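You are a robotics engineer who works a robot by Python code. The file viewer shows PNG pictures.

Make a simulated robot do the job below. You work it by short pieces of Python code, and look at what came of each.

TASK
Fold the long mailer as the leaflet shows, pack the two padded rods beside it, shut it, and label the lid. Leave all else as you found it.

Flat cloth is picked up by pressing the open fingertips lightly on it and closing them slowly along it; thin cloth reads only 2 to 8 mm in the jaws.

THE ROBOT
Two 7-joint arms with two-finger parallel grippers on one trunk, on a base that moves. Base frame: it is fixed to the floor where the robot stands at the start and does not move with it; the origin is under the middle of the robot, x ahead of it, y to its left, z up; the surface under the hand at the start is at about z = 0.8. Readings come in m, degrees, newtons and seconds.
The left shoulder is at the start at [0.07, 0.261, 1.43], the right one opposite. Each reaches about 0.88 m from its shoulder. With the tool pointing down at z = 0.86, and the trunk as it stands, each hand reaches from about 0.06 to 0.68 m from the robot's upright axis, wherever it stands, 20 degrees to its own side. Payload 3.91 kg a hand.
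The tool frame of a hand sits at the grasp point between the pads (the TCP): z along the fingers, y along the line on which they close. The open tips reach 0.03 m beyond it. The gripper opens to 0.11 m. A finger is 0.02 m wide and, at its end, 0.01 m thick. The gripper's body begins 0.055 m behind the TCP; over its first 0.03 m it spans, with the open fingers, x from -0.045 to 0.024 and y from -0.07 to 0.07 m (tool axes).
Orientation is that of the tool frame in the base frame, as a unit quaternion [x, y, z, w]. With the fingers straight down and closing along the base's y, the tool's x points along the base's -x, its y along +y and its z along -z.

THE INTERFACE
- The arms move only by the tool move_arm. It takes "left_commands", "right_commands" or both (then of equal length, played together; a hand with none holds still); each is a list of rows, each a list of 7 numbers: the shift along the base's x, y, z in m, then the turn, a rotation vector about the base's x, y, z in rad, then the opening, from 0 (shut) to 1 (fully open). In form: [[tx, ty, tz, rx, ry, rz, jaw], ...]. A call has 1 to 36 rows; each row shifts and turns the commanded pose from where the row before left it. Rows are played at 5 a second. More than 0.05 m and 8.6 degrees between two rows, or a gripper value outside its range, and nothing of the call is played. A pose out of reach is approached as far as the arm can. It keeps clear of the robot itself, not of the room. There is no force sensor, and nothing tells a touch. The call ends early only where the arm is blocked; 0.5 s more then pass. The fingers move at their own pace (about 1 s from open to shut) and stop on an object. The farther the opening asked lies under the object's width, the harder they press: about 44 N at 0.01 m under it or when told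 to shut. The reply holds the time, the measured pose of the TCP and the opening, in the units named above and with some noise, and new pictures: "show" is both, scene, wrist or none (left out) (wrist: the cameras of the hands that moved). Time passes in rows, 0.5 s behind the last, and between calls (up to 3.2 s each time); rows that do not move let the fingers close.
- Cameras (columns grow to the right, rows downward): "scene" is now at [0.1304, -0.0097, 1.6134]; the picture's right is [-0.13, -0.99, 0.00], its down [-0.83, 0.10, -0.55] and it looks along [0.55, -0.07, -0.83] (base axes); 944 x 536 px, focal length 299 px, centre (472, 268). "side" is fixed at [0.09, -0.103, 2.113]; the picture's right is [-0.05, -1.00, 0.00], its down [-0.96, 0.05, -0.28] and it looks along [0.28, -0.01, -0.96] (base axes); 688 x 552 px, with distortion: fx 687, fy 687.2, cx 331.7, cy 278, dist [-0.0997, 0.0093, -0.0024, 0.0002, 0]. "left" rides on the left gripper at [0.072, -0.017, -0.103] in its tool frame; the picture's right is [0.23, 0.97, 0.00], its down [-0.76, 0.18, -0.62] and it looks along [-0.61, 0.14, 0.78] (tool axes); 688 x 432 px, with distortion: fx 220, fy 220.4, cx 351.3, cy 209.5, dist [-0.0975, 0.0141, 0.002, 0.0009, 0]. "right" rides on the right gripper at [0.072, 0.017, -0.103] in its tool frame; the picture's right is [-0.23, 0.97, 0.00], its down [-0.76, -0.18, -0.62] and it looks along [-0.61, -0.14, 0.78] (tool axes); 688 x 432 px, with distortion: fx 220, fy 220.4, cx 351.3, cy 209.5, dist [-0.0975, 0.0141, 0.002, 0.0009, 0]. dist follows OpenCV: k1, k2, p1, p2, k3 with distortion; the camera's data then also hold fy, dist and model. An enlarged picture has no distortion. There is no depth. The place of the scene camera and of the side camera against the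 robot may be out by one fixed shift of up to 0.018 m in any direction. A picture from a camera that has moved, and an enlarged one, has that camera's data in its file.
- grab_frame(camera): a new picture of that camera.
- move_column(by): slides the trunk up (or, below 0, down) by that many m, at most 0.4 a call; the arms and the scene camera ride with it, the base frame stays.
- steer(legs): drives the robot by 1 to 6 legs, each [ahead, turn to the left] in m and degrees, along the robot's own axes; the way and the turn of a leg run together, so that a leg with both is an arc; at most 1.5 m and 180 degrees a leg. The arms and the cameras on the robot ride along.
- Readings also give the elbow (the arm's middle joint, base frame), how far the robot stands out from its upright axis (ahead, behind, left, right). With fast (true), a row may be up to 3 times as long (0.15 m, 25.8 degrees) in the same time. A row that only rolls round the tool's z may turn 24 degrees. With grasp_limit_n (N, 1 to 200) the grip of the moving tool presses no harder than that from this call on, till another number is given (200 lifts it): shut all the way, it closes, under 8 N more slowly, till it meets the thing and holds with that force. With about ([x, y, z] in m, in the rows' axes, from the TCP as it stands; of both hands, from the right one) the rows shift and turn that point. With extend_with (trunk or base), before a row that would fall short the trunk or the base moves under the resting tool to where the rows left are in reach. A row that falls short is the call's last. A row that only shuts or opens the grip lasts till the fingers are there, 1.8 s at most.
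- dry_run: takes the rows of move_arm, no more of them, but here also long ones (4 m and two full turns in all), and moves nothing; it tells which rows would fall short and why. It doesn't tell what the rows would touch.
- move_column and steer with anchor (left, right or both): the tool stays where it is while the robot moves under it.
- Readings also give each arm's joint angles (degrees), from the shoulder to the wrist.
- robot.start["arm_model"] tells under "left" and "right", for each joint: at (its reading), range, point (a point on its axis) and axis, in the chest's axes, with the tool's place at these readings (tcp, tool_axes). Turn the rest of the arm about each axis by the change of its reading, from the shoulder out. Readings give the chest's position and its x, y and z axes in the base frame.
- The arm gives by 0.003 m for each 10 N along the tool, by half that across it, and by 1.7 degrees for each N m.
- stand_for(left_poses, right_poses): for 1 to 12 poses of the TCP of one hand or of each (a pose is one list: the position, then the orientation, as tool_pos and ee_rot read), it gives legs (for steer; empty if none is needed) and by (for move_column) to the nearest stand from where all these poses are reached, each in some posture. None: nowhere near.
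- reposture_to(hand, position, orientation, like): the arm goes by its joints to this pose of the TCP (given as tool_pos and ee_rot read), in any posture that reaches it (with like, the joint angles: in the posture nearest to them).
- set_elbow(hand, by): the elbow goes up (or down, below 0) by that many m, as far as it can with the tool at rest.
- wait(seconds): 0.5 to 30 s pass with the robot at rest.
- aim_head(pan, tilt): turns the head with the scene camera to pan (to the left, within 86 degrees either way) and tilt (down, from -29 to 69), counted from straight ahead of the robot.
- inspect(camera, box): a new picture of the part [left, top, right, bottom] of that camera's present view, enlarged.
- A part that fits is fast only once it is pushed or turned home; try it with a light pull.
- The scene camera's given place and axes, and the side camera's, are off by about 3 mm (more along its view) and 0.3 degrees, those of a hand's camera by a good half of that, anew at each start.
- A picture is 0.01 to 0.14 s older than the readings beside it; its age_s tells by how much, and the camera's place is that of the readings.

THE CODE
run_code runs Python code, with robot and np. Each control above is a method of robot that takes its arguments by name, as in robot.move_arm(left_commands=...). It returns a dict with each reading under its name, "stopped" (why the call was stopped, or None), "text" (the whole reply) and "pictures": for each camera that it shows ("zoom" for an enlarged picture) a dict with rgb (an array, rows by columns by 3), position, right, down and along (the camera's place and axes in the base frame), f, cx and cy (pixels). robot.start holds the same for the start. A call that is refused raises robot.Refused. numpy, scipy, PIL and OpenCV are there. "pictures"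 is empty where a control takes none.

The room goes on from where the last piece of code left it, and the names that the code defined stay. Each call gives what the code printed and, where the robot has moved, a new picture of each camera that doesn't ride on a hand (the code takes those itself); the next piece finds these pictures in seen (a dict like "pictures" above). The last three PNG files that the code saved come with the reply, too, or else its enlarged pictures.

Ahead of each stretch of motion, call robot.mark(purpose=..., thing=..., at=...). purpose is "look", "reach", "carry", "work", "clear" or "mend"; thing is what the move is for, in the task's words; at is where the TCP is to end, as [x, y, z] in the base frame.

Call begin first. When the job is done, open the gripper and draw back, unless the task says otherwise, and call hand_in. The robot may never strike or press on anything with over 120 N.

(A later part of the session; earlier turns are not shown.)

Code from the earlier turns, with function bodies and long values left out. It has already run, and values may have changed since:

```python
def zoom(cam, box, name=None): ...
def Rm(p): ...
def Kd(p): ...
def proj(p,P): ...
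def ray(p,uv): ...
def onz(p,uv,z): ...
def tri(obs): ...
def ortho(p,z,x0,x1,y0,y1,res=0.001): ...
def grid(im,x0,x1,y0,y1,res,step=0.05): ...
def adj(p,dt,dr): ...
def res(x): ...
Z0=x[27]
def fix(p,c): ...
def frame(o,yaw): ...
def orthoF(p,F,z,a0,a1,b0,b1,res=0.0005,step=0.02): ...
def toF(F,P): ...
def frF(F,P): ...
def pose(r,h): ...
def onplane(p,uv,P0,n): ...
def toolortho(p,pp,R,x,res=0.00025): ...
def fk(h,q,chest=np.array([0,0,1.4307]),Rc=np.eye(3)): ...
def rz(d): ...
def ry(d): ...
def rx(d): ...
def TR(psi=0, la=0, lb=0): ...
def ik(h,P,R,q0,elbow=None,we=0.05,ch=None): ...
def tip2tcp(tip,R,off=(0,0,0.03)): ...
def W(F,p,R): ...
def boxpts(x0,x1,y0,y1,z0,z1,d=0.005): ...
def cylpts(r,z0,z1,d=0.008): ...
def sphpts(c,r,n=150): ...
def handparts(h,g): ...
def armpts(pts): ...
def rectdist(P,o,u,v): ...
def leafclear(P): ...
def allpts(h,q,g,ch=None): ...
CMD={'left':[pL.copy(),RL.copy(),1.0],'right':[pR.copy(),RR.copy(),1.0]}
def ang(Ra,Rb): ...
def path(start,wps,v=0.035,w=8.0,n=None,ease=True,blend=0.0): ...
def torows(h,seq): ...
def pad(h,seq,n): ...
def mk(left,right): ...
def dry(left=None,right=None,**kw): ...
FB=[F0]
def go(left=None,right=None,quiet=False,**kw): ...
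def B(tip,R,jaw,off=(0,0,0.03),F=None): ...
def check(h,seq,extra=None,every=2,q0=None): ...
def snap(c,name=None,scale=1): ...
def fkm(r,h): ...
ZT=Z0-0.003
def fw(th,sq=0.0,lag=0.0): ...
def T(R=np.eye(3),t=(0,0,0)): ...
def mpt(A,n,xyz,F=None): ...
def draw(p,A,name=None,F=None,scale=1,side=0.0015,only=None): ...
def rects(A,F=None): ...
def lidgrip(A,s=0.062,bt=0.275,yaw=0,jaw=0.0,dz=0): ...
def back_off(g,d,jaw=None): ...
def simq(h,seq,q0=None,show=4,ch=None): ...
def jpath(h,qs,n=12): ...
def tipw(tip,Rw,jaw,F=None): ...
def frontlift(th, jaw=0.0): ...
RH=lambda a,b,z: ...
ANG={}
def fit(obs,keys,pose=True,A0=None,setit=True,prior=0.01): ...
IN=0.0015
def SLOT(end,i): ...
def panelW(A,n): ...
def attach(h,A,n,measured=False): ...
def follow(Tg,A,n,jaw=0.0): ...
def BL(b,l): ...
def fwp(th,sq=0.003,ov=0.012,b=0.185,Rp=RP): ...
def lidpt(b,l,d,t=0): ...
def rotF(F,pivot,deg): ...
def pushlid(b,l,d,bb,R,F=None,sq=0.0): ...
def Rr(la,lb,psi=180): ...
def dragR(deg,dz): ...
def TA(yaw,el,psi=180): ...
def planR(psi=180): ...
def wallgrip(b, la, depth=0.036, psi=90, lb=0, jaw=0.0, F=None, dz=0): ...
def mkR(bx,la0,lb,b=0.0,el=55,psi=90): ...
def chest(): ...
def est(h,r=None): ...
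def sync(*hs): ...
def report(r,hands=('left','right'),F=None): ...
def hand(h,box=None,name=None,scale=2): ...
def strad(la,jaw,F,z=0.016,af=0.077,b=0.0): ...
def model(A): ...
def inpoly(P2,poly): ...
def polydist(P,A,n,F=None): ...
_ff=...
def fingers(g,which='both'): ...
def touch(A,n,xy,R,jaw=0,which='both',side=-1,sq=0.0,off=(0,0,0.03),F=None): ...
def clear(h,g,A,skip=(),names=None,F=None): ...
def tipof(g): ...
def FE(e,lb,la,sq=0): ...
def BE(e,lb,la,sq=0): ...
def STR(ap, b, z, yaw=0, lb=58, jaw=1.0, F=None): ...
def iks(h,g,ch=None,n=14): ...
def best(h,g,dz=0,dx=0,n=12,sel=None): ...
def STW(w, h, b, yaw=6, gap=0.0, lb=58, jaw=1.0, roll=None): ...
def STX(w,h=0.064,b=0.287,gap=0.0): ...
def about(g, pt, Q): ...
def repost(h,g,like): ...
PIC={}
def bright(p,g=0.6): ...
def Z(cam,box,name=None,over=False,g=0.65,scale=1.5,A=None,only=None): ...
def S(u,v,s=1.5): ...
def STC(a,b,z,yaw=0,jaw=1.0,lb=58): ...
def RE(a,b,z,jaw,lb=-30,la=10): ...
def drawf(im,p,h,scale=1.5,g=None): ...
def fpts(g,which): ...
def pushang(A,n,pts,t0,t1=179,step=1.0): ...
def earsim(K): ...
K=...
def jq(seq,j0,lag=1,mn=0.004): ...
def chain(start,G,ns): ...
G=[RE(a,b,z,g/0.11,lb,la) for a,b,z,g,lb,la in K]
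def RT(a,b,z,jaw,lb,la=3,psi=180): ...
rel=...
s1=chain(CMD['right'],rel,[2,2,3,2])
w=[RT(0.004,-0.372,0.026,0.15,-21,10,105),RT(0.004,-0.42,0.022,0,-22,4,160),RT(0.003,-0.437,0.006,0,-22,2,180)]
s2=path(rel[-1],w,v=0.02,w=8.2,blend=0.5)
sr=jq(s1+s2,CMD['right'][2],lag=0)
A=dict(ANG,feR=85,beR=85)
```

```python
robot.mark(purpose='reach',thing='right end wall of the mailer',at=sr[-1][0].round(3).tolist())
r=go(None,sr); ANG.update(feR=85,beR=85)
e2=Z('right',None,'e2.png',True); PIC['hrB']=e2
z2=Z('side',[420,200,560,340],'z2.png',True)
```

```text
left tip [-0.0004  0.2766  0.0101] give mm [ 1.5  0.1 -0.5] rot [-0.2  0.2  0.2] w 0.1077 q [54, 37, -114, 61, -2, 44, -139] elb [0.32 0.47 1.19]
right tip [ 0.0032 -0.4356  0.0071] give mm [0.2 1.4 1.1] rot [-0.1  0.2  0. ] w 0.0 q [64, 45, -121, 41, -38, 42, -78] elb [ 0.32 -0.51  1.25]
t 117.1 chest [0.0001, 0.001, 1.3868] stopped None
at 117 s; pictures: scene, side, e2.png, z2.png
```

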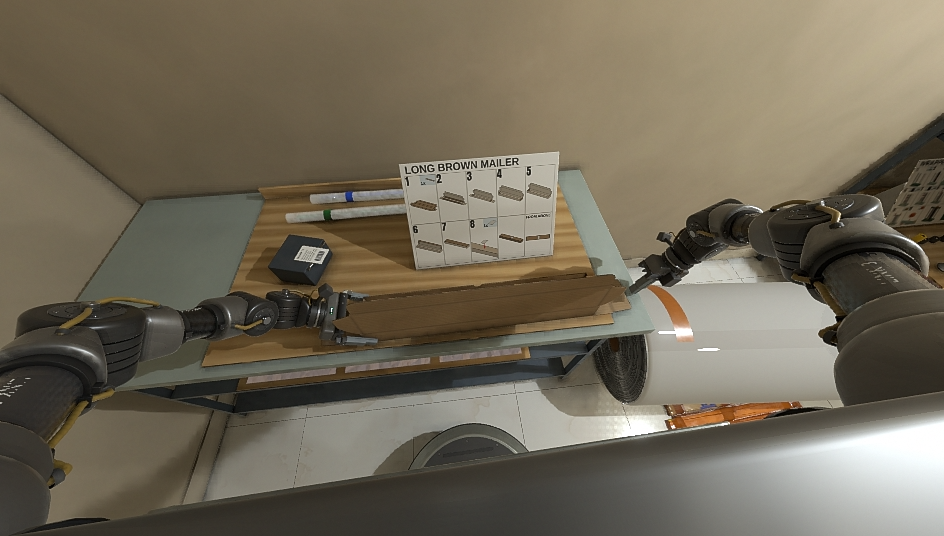

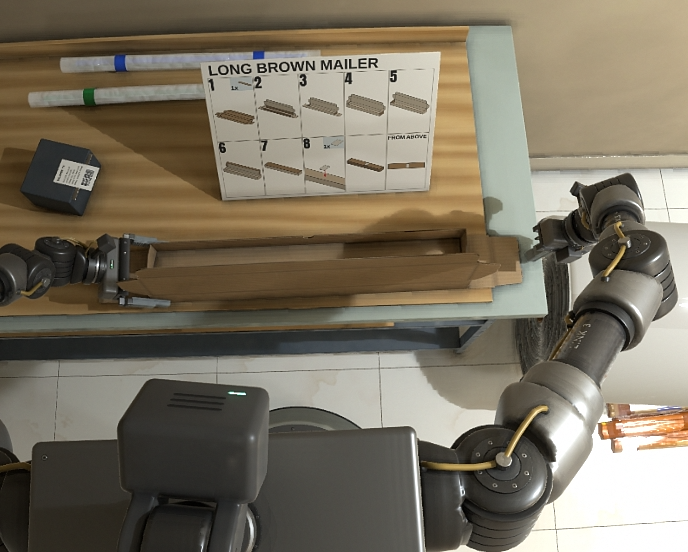

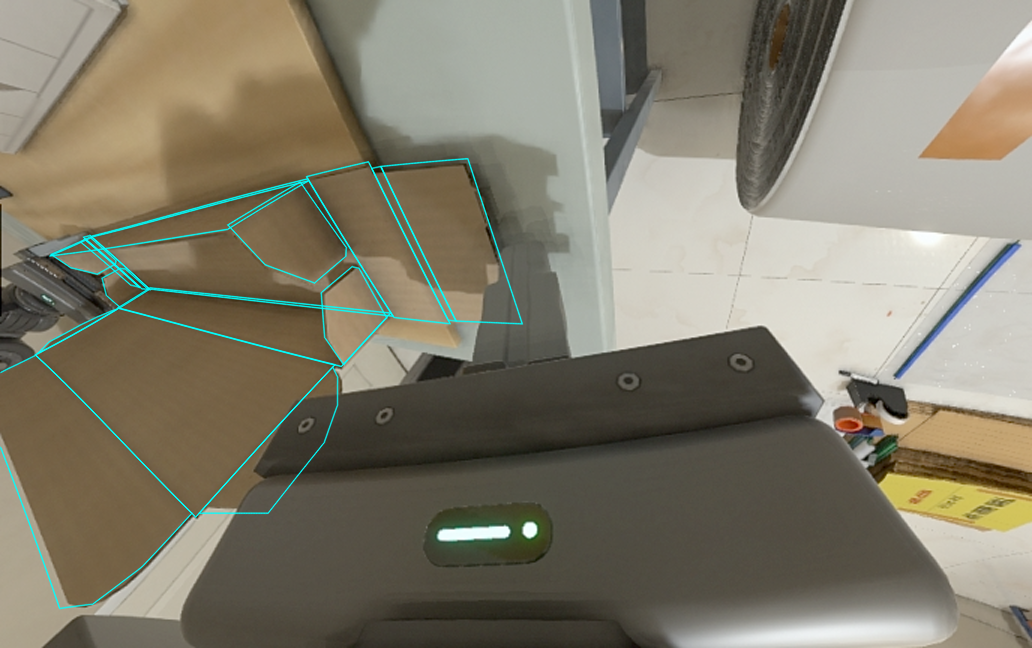

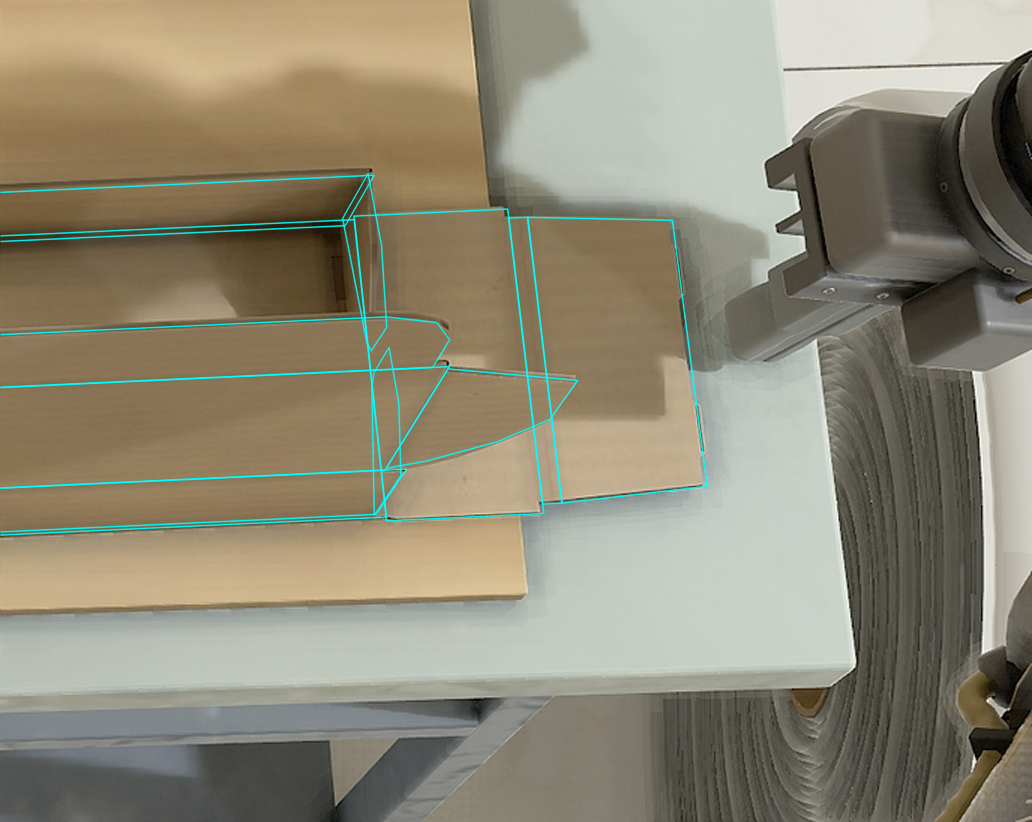

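```python
e2=Z('right',[140,90,380,250],'e2.png'); e3=Z('right',[170,0,290,120],'e3.png'); e4=Z('right',[240,190,340,250],'e4.png')
```

```text
at 117 s; pictures: e2.png, e3.png, e4.png
```

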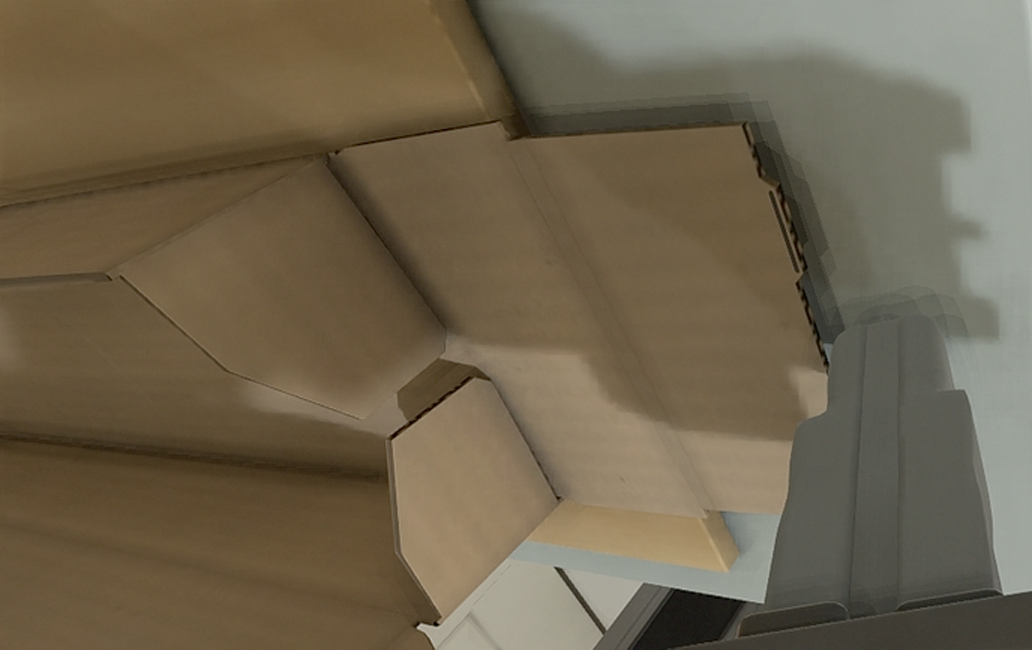

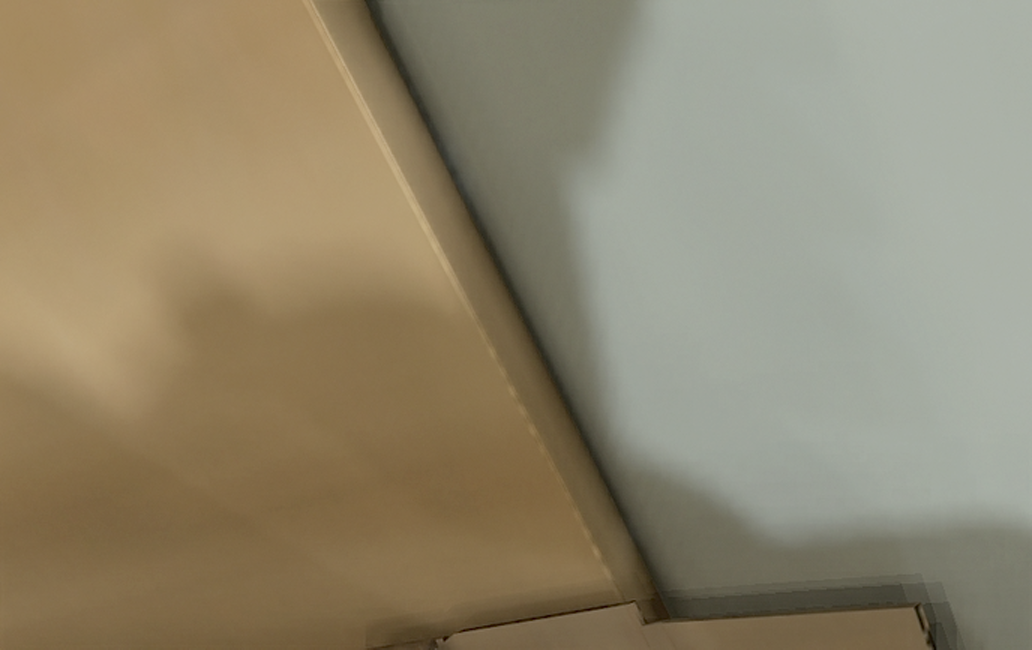

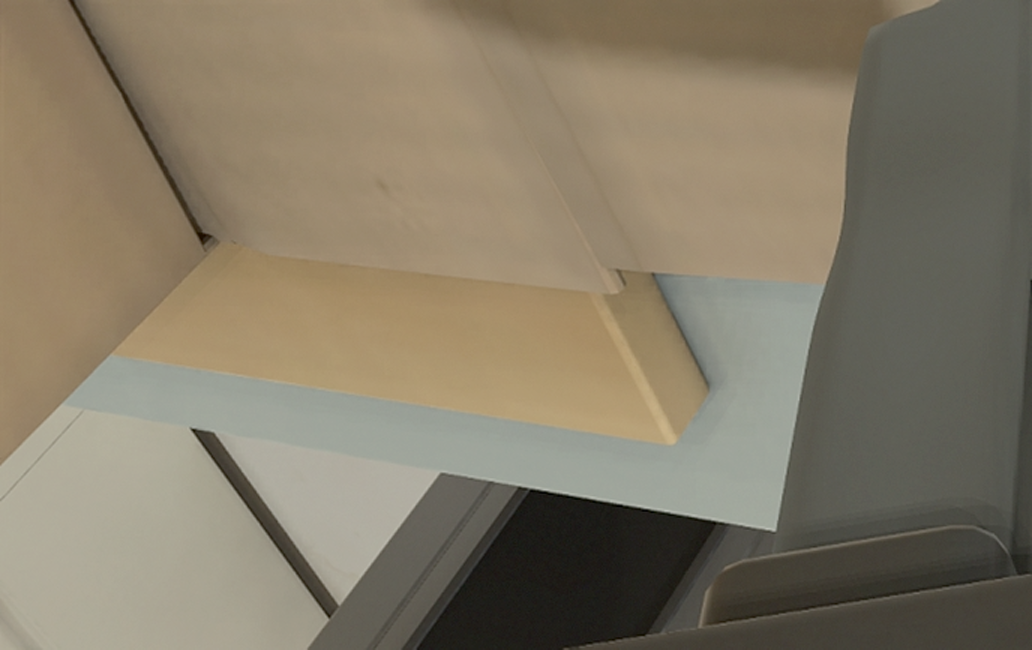

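```python
Pt=onz(e4,S(673,445),ZT+0.001); o,v=ray(e4,S(709,386))
zs=np.linspace(0.78,0.81,301); d=[np.linalg.norm(np.cross(np.array([Pt[0],Pt[1],z])-o,v)) for z in zs]; print(Pt,'depth',Pt[2]-zs[np.argmin(d)],min(d))
for u1,u2 in (((305,0),(370,0)),((604,575),(652,575))):
    p=onz(e3,S(*u1),ZT+0.001); o,v=ray(e3,S(*u2)); t=(p[1]-o[1])/v[1]; print(p,p[2]-(o+t*v)[2])
obs=[(e2,S(743,126),'iwR',(0.0475,-0.0495,IN)),(e2,S(499,123),'owR',(0.0543,-0.053,IN)),(e4,S(619,293),'owR',(-0.0543,-0.053,IN)),(e2,S(110,277),'front',(0.0525,-0.305,0)),(e2,S(229,372),'feR',(0.0495,-0.025,-IN)),(e2,S(362,419),'feR',(0.035,-0.049,-IN)),(e2,S(445,336),'feR',(0.004,-0.045,-IN)),
(e2,S(393,441),'beR',(-0.035,-0.049,-IN)),(e2,S(400,553),'beR',(-0.0495,-0.025,-IN)),(e2,S(488,381),'beR',(-0.004,-0.045,-IN)),(e2,S(434,622),'back',(-0.053,-0.305,0)),(e2,S(559,499),'back',(-0.002,-0.305,0)),(e2,S(332,155),'front',(0.002,-0.305,0))]
A2,F2=fit(obs,['front','back','dz','feR','beR'],setit=False,prior=0.05); print(toF(FB[0],frF(F2,[0,-0.305,0])), toF(FB[0],mpt(A2,'iwR',(0,-0.0495,0),F2))-[0,0,Z0])
draw(bright(e2),A2,'e2.png',F=F2,scale=1.5)
```

```text
[ 0.4021 -0.4274  0.8088] depth 0.008850358593162633 0.00034578037458966675
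[ 0.6081 -0.431   0.8088] 0.00949500072057241
[ 0.5415 -0.4291  0.8088] 0.00962258570333796
shift mm [-1.7  2.5] yaw -0.22 {'front': 91.4, 'back': 91.6, 'dz': -0.4, 'feR': 91.0, 'beR': 85.5} res mm [0.5 0.2 0.2 0.8 0.4 0.1 1.  0.3 0.6 0.6 0.8 0.2 1.2]
[-0.0029 -0.3025  0.    ] [-0.0033 -0.4145 -0.0019]
at 117 s; pictures: e2.png
```

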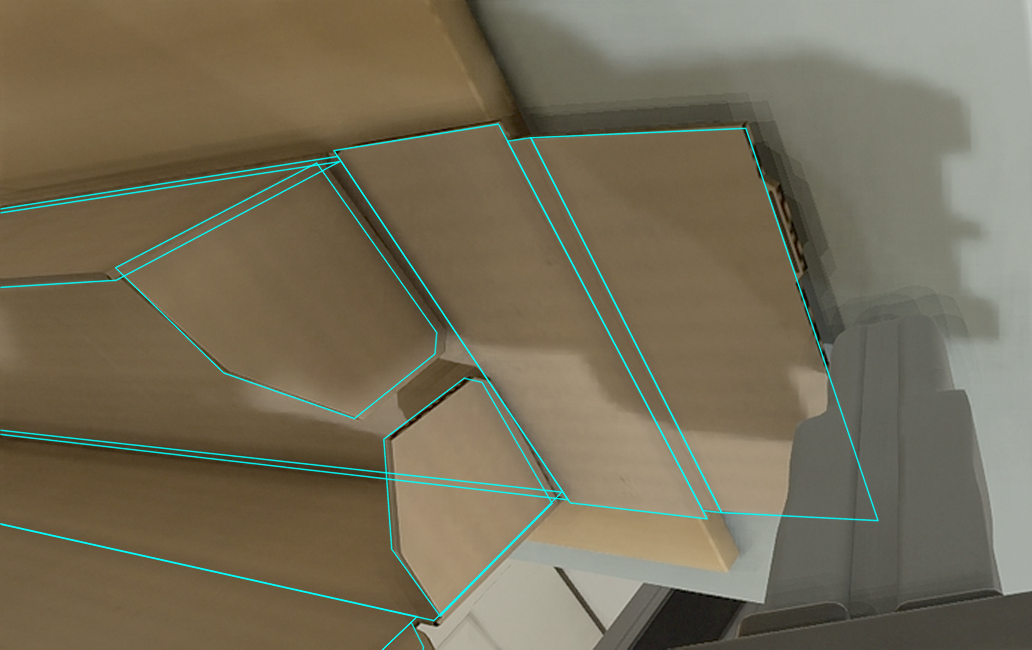

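```python
OFF={'right':np.array([-0.003,0.0011,-0.0015]),'left':np.zeros(3)}
def O(h,g): return (g[0]+OFF[h],g[1],g[2])
ANG.update(front=91.4,back=91.3,lid=0.3,feR=91,beR=85.5)
L0=list(CMD['left']); Lt=about(L0,[0,0.308,ZT],rx(-2.0))
sl=path(L0,[Lt],n=4); g=O('right',RT(0.003,-0.433,-0.0065,0,-30,2)); sr=path(CMD['right'],[g],n=4)
check('right',sr); dry(sl,sr)
robot.mark(purpose='reach',thing='right end wall of the mailer',at=sr[-1][0].round(3).tolist())
r=go(sl,sr)
e2=Z('right',[140,90,380,250],'e2.png',True)
```

```text
right end q [  57.   39. -126.   23.  -27.   62.  -74.] elbow [ 0.321 -0.475  1.201]
  f+-z -0.013@3; f--z -0.008@3
left n 4 max step 0.0004 0.7
right n 4 max step 0.0055 2.7
every row is in reach
left tip [-0.0008  0.2776  0.0104] give mm [ 1.   0.5 -1.1] rot [0.2 0.1 0.2] w 0.1077 q [53, 37, -114, 59, -1, 47, -139] elb [0.32 0.47 1.18]
right tip [ 0.0001 -0.4311 -0.006 ] give mm [0.1 0.8 2. ] rot [-0.1 -0.1  0.1] w 0.0 q [57, 39, -125, 23, -30, 62, -76] elb [ 0.32 -0.48  1.2 ]
t 118.1 chest [0.0003, 0.0009, 1.3868] stopped None
at 118 s; pictures: scene, side, e2.png
```

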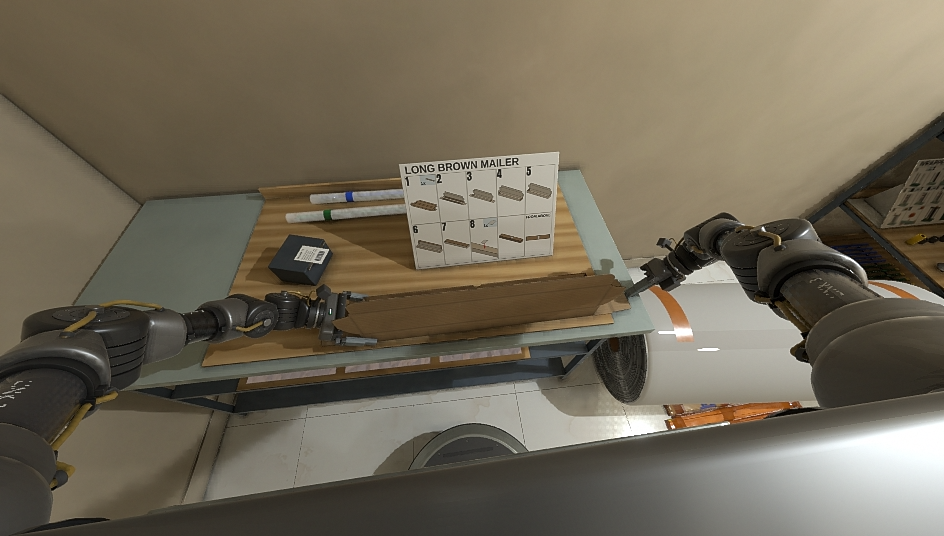

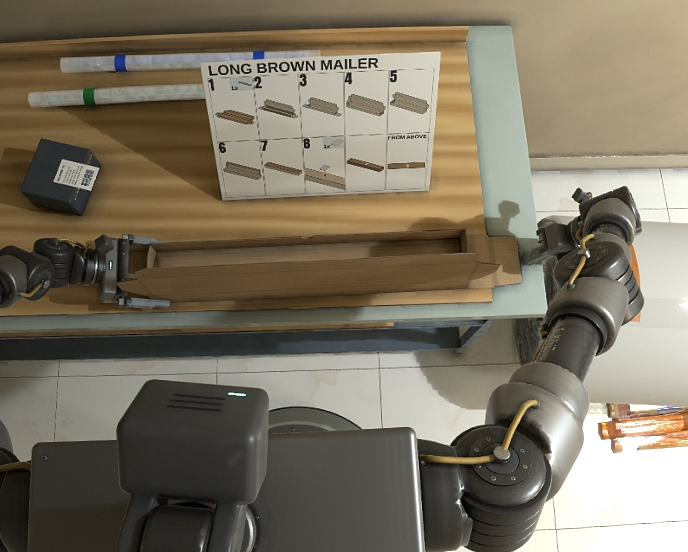

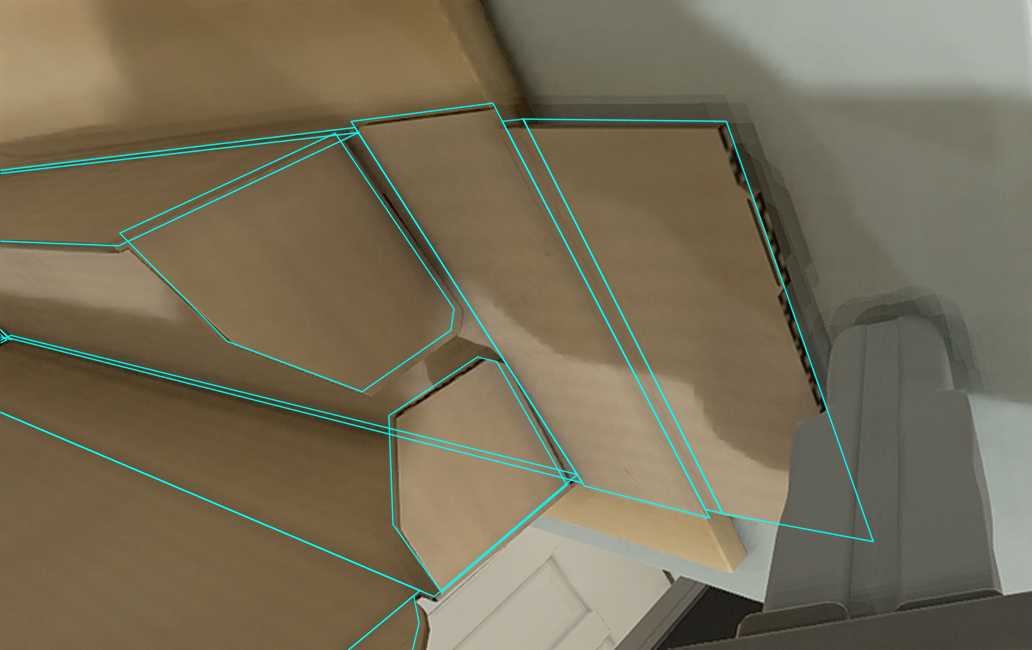

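```python
obs=[(e2,S(719,128),'iwR',(0.0475,-0.0495,IN)),(e2,S(494,110),'owR',(0.0543,-0.053,IN)),(e2,S(121,248),'front',(0.0525,-0.305,0)),(e2,S(232,346),'feR',(0.0495,-0.025,-IN)),(e2,S(370,396),'feR',(0.035,-0.049,-IN)),
(e2,S(395,419),'beR',(-0.035,-0.049,-IN)),(e2,S(399,528),'beR',(-0.0495,-0.025,-IN)),(e2,S(575,483),'back',(-0.002,-0.305,0)),(e2,S(355,127),'front',(0.002,-0.305,0))]
A2,F2=fit(obs,['dz'],setit=False,prior=0.05); print(toF(FB[0],frF(F2,[0,-0.305,0])), toF(FB[0],mpt(A2,'iwR',(0,-0.0495,0),F2))-[0,0,Z0])
def EDG(al,lam,s,pre=0.0,end='R',a=0.004,la=2,jaw=0.0,A=None):
    # back of the inner finger, s from its tip, on the flap's lower free edge; pre: radial preload
    sg=-1 if end=='R' else 1; A=dict(A or ANG,**{'ow'+end:al}); M=model(A)['iw'+end][0]
    E=M[:3,:3]@np.array([a,sg*(0.0495-pre),-0.0015])+M[:3,3]; R=TR(180,la,sg*lam); iy=np.sign(R[1,1])*(-sg)
    return B(E,R,jaw,(0,iy*(0.01+jaw*0.055),0.03-s))
KA=[(0,12,0.0055,-0.004),(0,12,0.0055,0.0025),(3,15,0.0055,0.003),(7,21,0.0055,0.003),(12,28,0.006,0.0025),(19,31,0.010,0.001),(28,31,0.015,0)]
for k in KA:
    g=EDG(*k); print(k,(toF(FB[0],tipof(g))-[0,0,Z0]).round(4) if True else '', 'low',round((fpts(g,'both')[:,2].min()-ZT)*1000,1), clear('right',g,dict(ANG,owR=k[0])))
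```

```text
shift mm [-1.   1.5] yaw -0.03 {'dz': -0.5} res mm [0.8 0.2 1.1 0.8 0.3 0.4 0.4 0.2 2.2]
[-0.0012 -0.3035  0.    ] [-0.0012 -0.4155 -0.002 ]
(0, 12, 0.0055, -0.004) [-0.4813 -0.3559 -0.8208] low -9.3 f+/table -10 f-/table -8 f-/iwR 3 f+/iwR 13
(0, 12, 0.0055, 0.0025) [-0.4813 -0.3489 -0.8208] low -9.3 f+/table -10 f-/table -8 f-/iwR -1 f+/iwR 6
(3, 15, 0.0055, 0.003) [-0.4813 -0.3479 -0.8158] low -4.6 f+/table -5 f-/table -3 f-/iwR -1 f+/iwR 6
(7, 21, 0.0055, 0.003) [-0.4813 -0.3469 -0.8098] low 1.2 f-/iwR -1 f+/table 0 f-/table 4 f+/iwR 7
(12, 28, 0.006, 0.0025) [-0.4813 -0.3439 -0.8018] low 8.4 f-/iwR -1 f+/table 7 f+/iwR 8 f-/table 12
(19, 31, 0.01, 0.001) [-0.4813 -0.3399 -0.7918] low 17.4 f-/iwR -1 f+/iwR 9 f+/table 16 f-/table 21
(28, 31, 0.015, 0) [-0.4823 -0.3319 -0.7808] low 29.2 f-/iwR -0 f+/iwR 10 f+/table 28 f-/table 33
at 118 s; pictures: none, as the robot has not moved
```

```python
OFF['right']=np.array([-0.002,0.0009,-0.0018])
KA=[(0,13,0.005,-0.004),(0,12,0.0052,0.003),(3,15,0.0055,0.0035),(7,21,0.0055,0.0035),(12,28,0.006,0.003),(19,31,0.010,0.001),(28,31,0.015,0)]
G=[O('right',EDG(*k)) for k in KA]
sr=chain(CMD['right'],G,[4,2,2,2,2,2,2]); sr=sr[:6]+[sr[5]]+sr[6:]
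sl=path(CMD['left'],[L0],n=3)
check('right',sr); dry(sl,sr)
robot.mark(purpose='work',thing='right end wall of the mailer',at=sr[-1][0].round(3).tolist())
r=go(sl,sr)
A=dict(ANG,owR=28)
e2=Z('right',[140,90,380,250],'e2.png',True,A=A); z2=Z('side',[420,200,560,340],'z2.png',True,A=A)
```

```text
right end q [  65.   47. -120.   45.  -36.   49.  -77.] elbow [ 0.315 -0.518  1.257]
  f+-z -0.015@3; f--z -0.012@5
left n 17 max step 0.0003 0.7
right n 17 max step 0.0072 4.3
every row is in reach
left tip [-0.0003  0.2796  0.0106] give mm [1.7 3.  0.1] rot [ 0.1  0.2 -0. ] w 0.1077 q [55, 37, -115, 61, -3, 44, -139] elb [0.32 0.47 1.19]
right tip [ 0.0013 -0.4041  0.0278] give mm [-0.   0.9 -0.7] rot [-0.1  0.4 -0.2] w 0.0 q [64, 46, -116, 43, -41, 48, -80] elb [ 0.32 -0.51  1.25]
t 122.0 chest [0.0001, 0.0017, 1.3868] stopped None
at 122 s; pictures: scene, side, e2.png, z2.png
```

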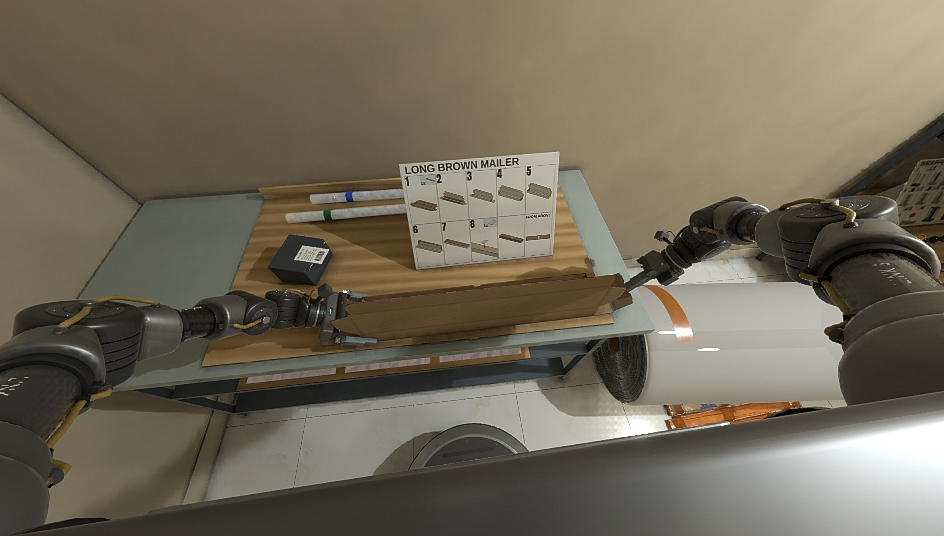

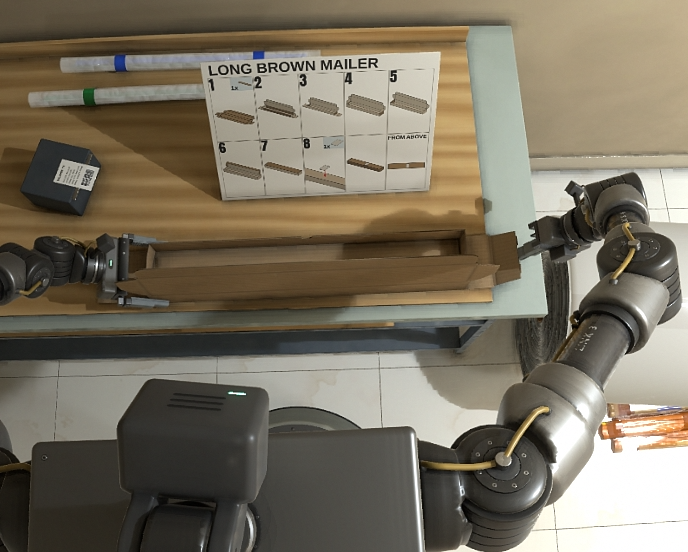

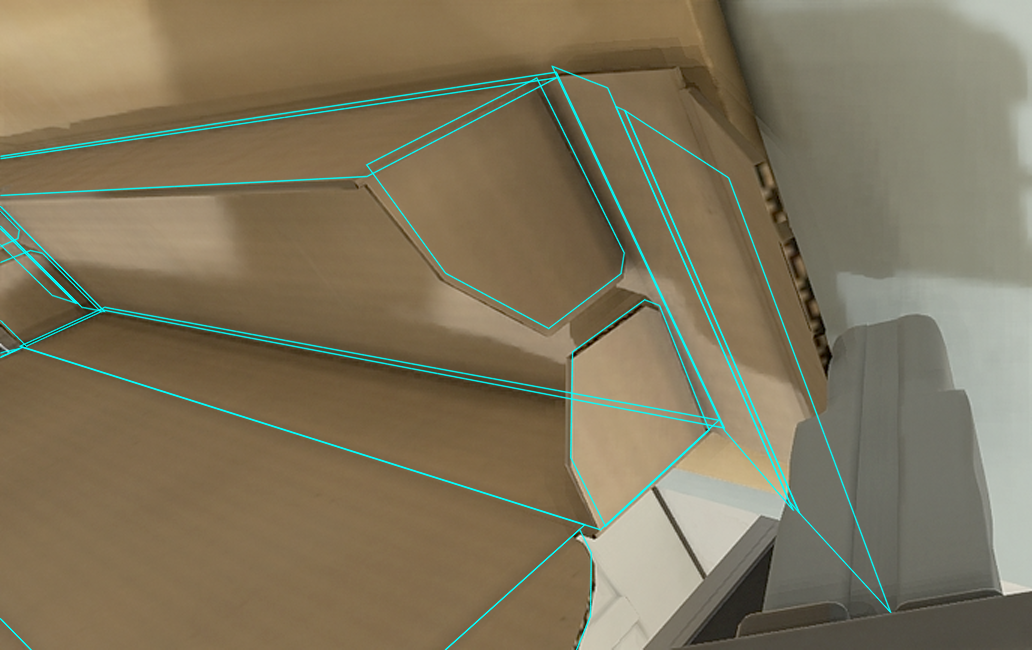

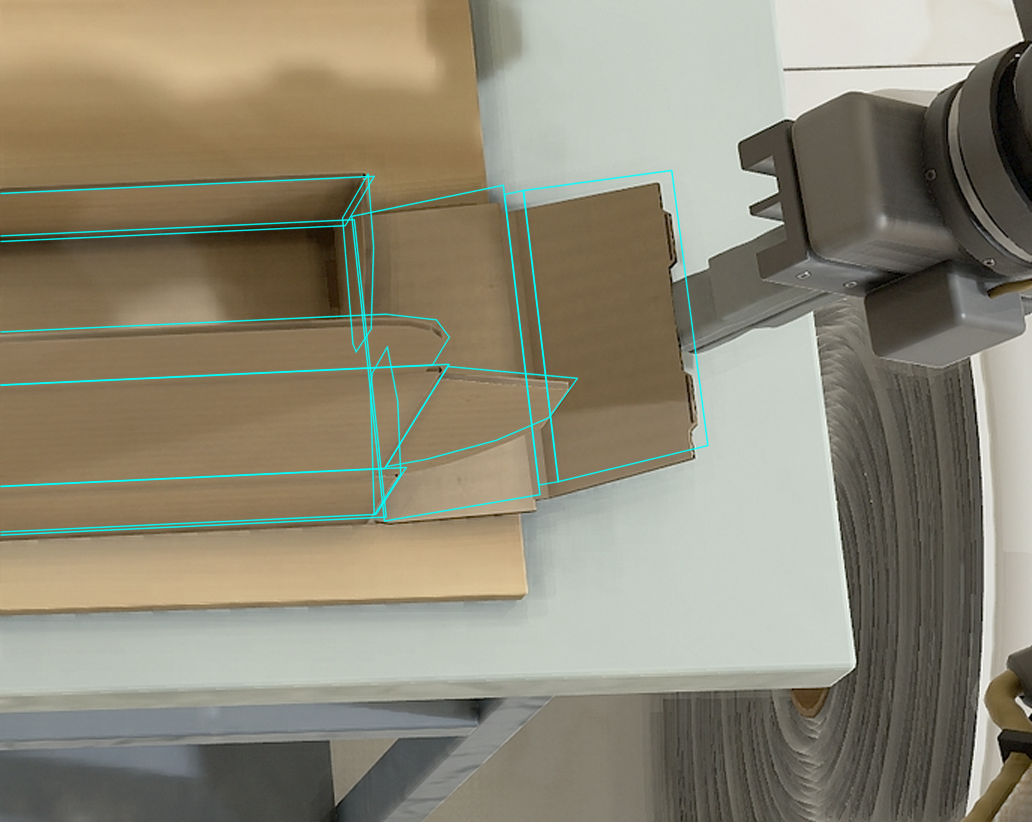

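```python
obs=[(e2,S(757,166),'iwR',(0.0475,-0.0495,IN)),(e2,S(678,69),'owR',(0.0543,-0.053,IN)),(e2,S(358,184),'front',(0.0525,-0.305,0)),(e2,S(441,281),'feR',(0.0495,-0.025,-IN)),(e2,S(549,335),'feR',(0.035,-0.049,-IN)),
(e2,S(571,357),'beR',(-0.035,-0.049,-IN)),(e2,S(570,464),'beR',(-0.0495,-0.025,-IN)),(e2,S(716,428),'back',(-0.002,-0.305,0)),(e2,S(556,75),'front',(0.002,-0.305,0)),
(z2,S(657,184),'iwR',(0.0475,-0.0495,IN)),(z2,S(692,457),'iwR',(-0.0475,-0.0495,IN)),(z2,S(497,202),'owR',(0.0543,-0.053,IN)),(z2,S(534,510),'owR',(-0.0543,-0.053,IN)),(z2,S(524,207),'iwR',(0.051,0,IN)),(z2,S(550,496),'iwR',(-0.051,0,IN))]
A2,F2=fit(obs,['dz','owR','stR','iwR'],A0=dict(ANG,owR=8,stR=15,iwR=15),setit=False,prior=0.05); print(toF(FB[0],frF(F2,[0,-0.305,0])), toF(FB[0],mpt(A2,'iwR',(0,-0.0495,-IN),F2))-[0,0,Z0])
draw(bright(e2),A2,'e2.png',F=F2,scale=1.5)
print(_ff[:,1].max(), sorted(set(zip(_ff[:,2].round(3)[::40],_ff[:,1].round(4)[::40])))[:5])
```

```text
shift mm [0.2 3.2] yaw -0.27 {'dz': 0.0, 'owR': 10.5, 'stR': 22.2, 'iwR': 4.5} res mm [0.3 0.7 1.7 1.7 0.7 0.9 0.9 1.9 3.6 0.5 0.3 1.8 0.9 1.7 0.9]
[-0.0013 -0.3018  0.    ] [-0.0018 -0.4028  0.0404]
0.015 [(np.float64(-0.055), np.float64(0.005)), (np.float64(-0.055), np.float64(0.015)), (np.float64(-0.052), np.float64(0.0)), (np.float64(-0.05), np.float64(0.0025)), (np.float64(-0.04), np.float64(0.01))]
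at 122 s; pictures: e2.png
```

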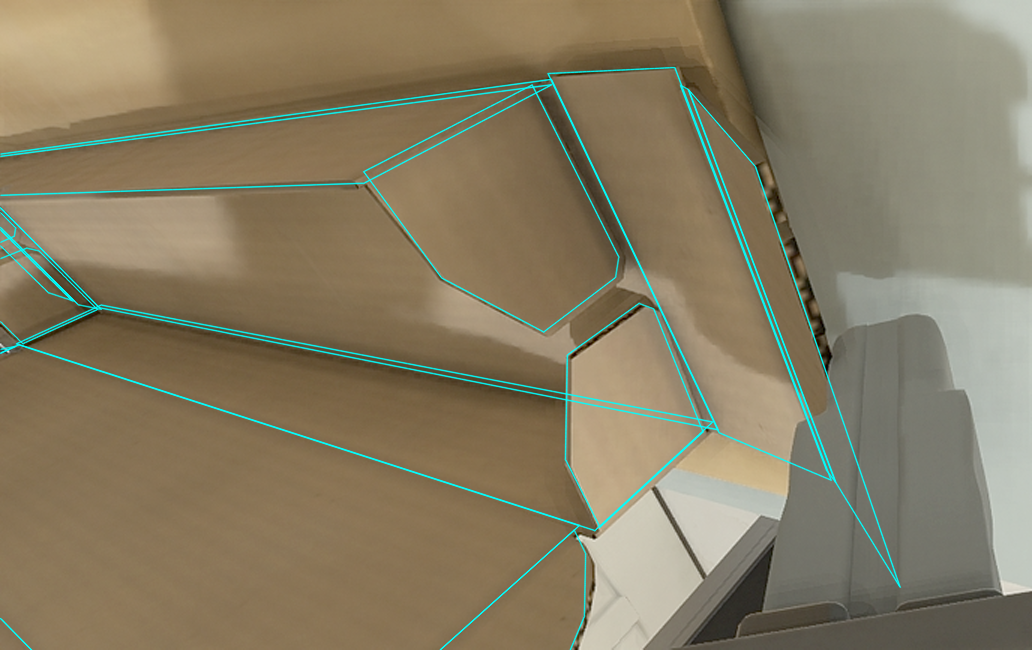

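```python
OFF['right']=np.array([-0.001,0.0022,-0.0005])
ZC=Z0-0.0015
def NOSE(u,z,lam,jaw=0.0,end='R',a=0.004,la=2,s=0.004):
    sg=-1 if end=='R' else 1; R=TR(180,la,sg*lam); iy=np.sign(R[1,1])*(-sg)
    return B([a,sg*(0.308+u),ZC+z],R,jaw,(0,iy*(0.01+jaw*0.055),0.03-s))
def ONOW(al,r,lam,end='R',a=0.004,la=2,sq=0.0):
    sg=-1 if end=='R' else 1; R=TR(180,la,sg*lam); iy=np.sign(R[1,1])*(-sg)
    return touch(dict(ANG,**{'ow'+end:al}),'ow'+end,(a,sg*r),R,0,sq=sq,off=(0,iy*0.01,0.026))
def uz(g,off,end='R'):
    p=toF(FB[0],g[0]+g[1]@np.array(off)); sg=-1 if end=='R' else 1; return np.array([sg*p[1]-0.308,p[2]-ZC]).round(4)
G0=[NOSE(0.0856,0.054,42),NOSE(0.067,0.044,43),NOSE(0.051,0.026,43),ONOW(45,0.046,43),ONOW(60,0.047,42),ONOW(75,0.047,41),ONOW(84,0.047,40),ONOW(90,0.047,40,sq=0.0005)]
for g,A in zip(G0,[(20,22,6),(24,24,10),(28,22,8),(45,10,3),(60,10,3),(75,10,3),(84,10,3),(90,10,3)]):
    print(uz(g,(0,-0.01,0.026)),clear('right',g,dict(ANG,owR=A[0],stR=A[1],iwR=A[2])))
G=[O('right',g) for g in G0]
sr=chain(CMD['right'],G,[3,2,2,2,2,2,2,2]); gl=CMD['left']; sl=[(gl[0],gl[1],gl[2])]*7+[(gl[0],gl[1],1.0)]
check('right',sr); dry(sl,sr)
```

```text
[0.0856 0.054 ] f-/iwR 0 f+/iwR 10 f-/stR 38 f+/table 39
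[0.067 0.044] f-/iwR 0 f+/iwR 10 f-/stR 17 f+/stR 19
[0.051 0.026] f-/iwR 1 f-/owR 1 f-/stR 1 f+/table 11
[0.0338 0.0313] f-/iwR -1 f-/owR 0 f-/stR 0 f+/owR 10
[0.025  0.0398] f-/owR -1 f-/stR 1 f-/iwR 4 f+/owR 9
[0.0142 0.0449] f-/owR -1 f-/stR 3 f-/iwR 7 f+/owR 8
[0.0072 0.0465] f-/owR -1 f-/stR 4 f+/owR 7 f-/beR 7
[0.0019 0.047 ] f-/owR -1 f-/feR 2 f-/stR 4 f-/beR 4
right end q [  61.   48. -107.   55.  -39.   44.  -75.] elbow [ 0.308 -0.518  1.246]
  f+-z 0.007@6; f--z 0.014@6
left n 17 max step 0.0 0.0
right n 17 max step 0.012 3.7
every row is in reach
at 122 s; pictures: scene, side
```

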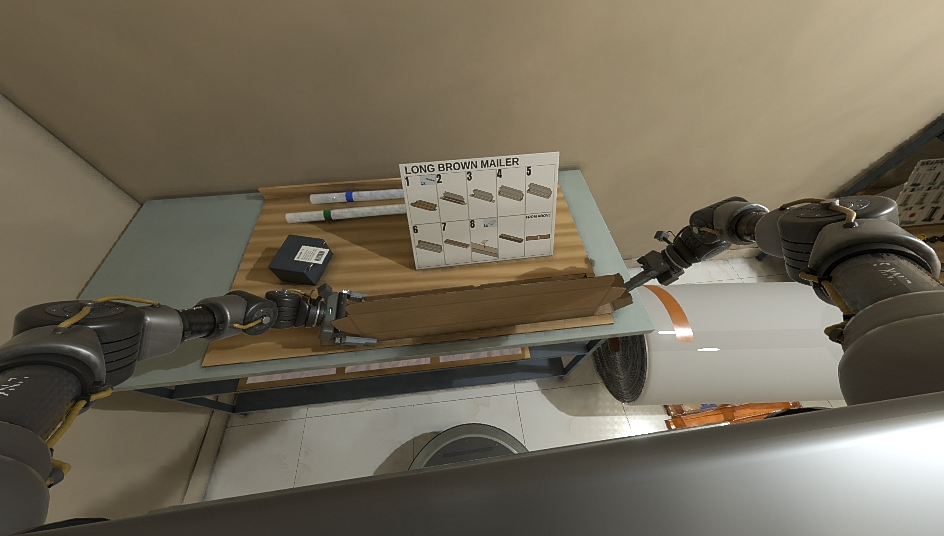

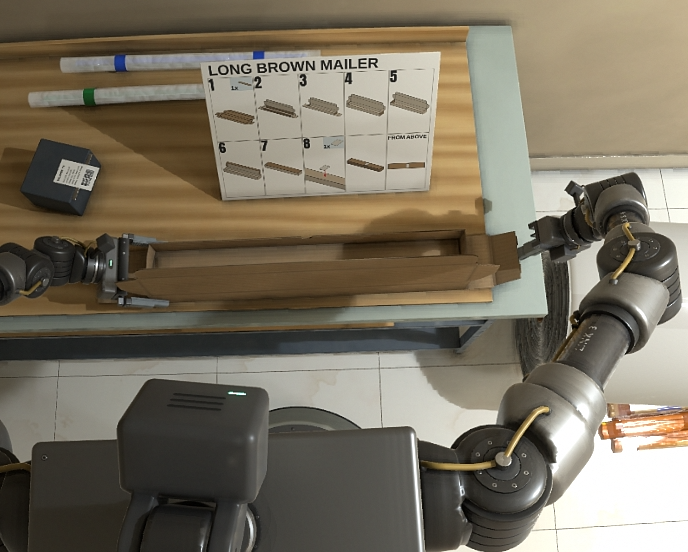

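```python
robot.mark(purpose='work',thing='right end wall of the mailer',at=sr[10][0].round(3).tolist())
r=go(sl[:11],sr[:11])
A=dict(ANG,owR=60,stR=10,iwR=3)
e2=Z('right',[180,110,420,270],'e2.png',True,A=A); z2=Z('side',[420,200,560,340],'z2.png',True,A=A)
```

```text
left tip [-0.0009  0.2781  0.0101] give mm [ 1.1  1.6 -0.6] rot [-0.3  0.2 -0. ] w 0.1099 q [54, 37, -115, 61, -2, 45, -139] elb [0.32 0.47 1.19]
right tip [ 0.0031 -0.3353  0.0282] give mm [ 0.3  0.3 -0.1] rot [ 0.2  0.  -0. ] w 0.0 q [60, 45, -110, 44, -39, 53, -79] elb [ 0.32 -0.51  1.23]
t 124.7 chest [0.0001, 0.0013, 1.3869] stopped None
at 125 s; pictures: scene, side, e2.png, z2.png
```

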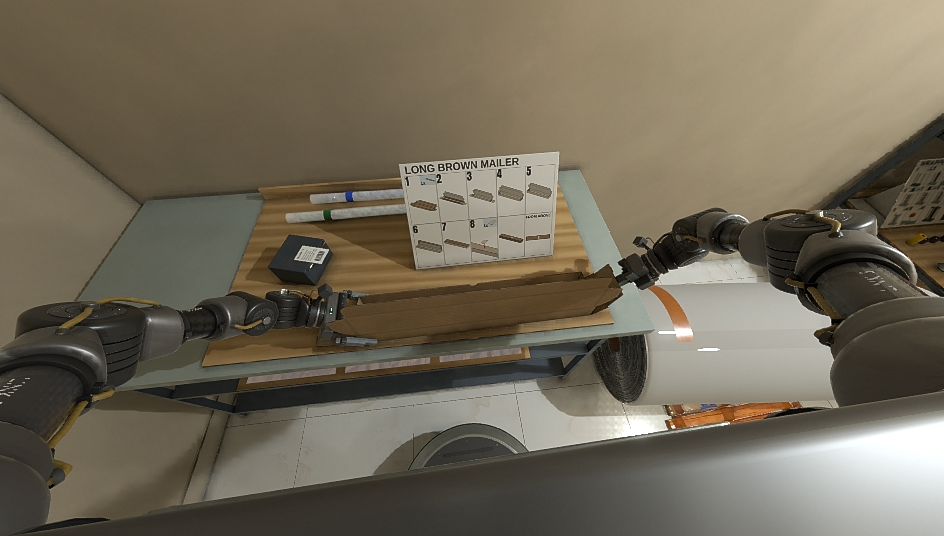

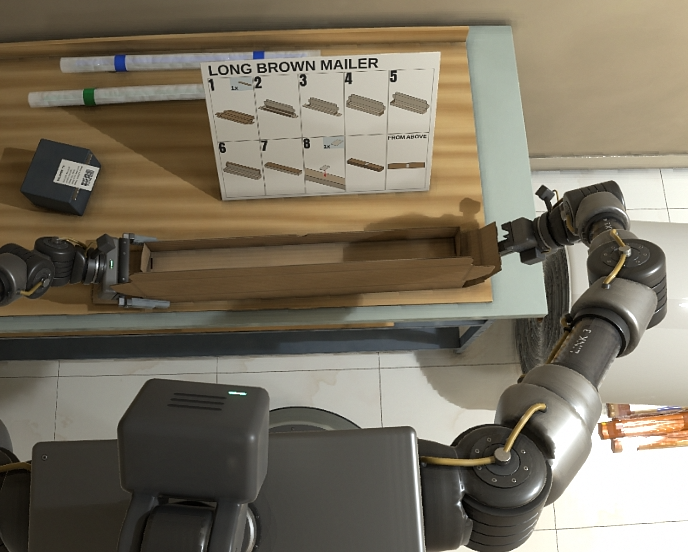

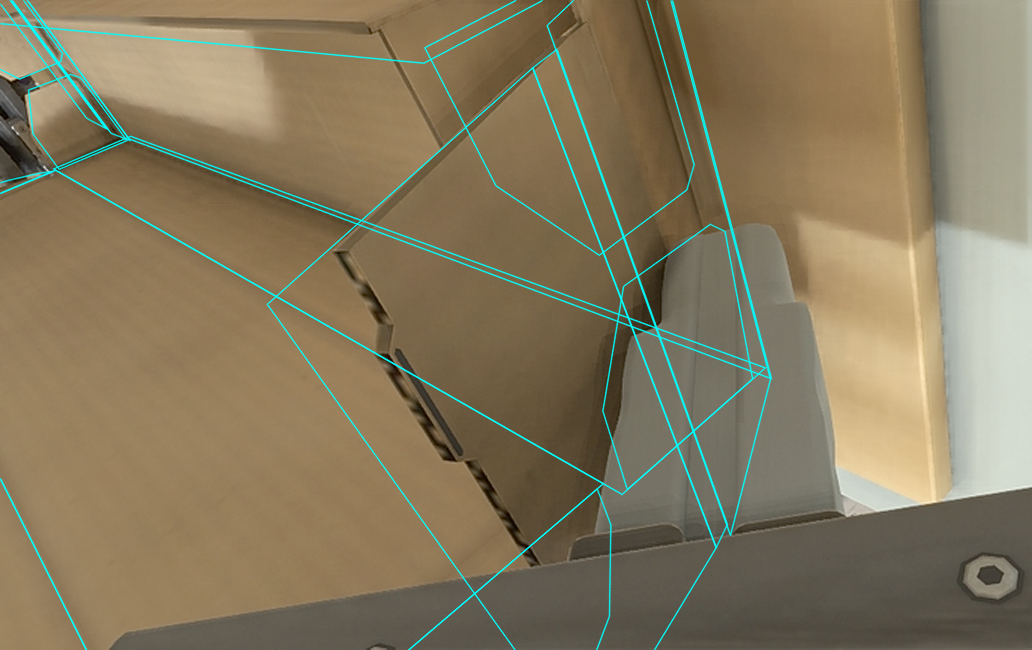

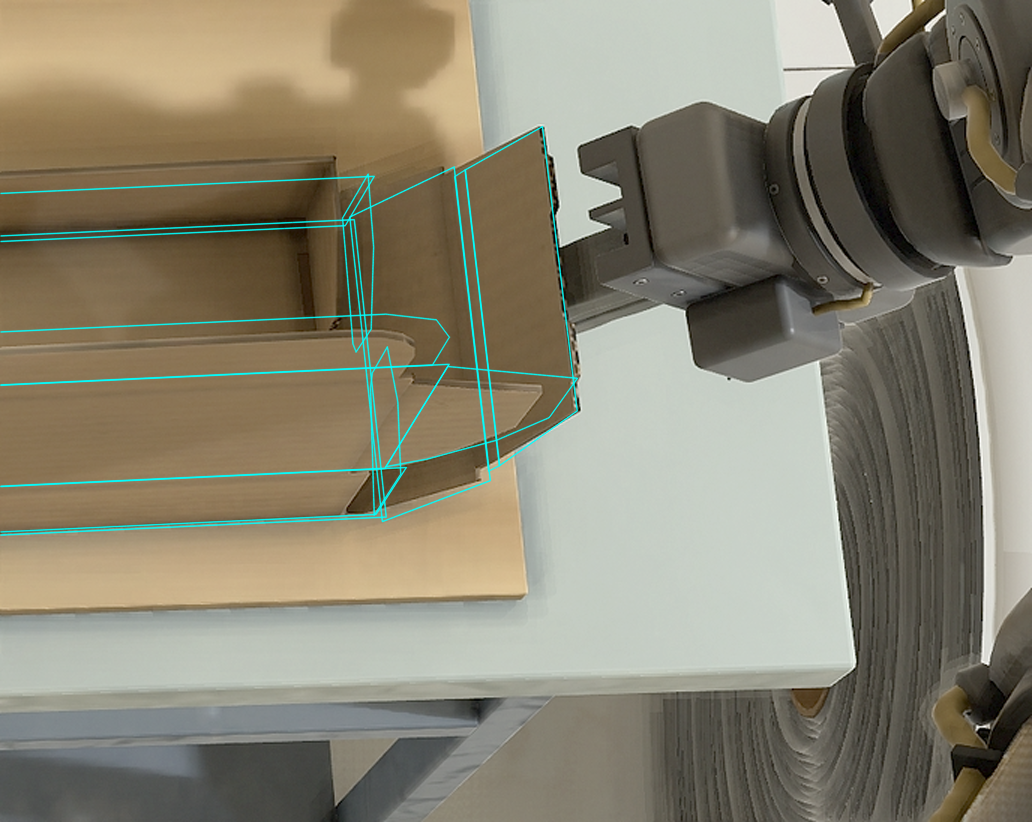

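```python
z1=Z('side',[90,215,200,335],'z1.png',True); e1=Z('left',[150,60,560,320],'e1.png'); z2=Z('side',[430,210,520,300],'z2.png')
```

```text
at 125 s; pictures: z1.png, e1.png, z2.png
```

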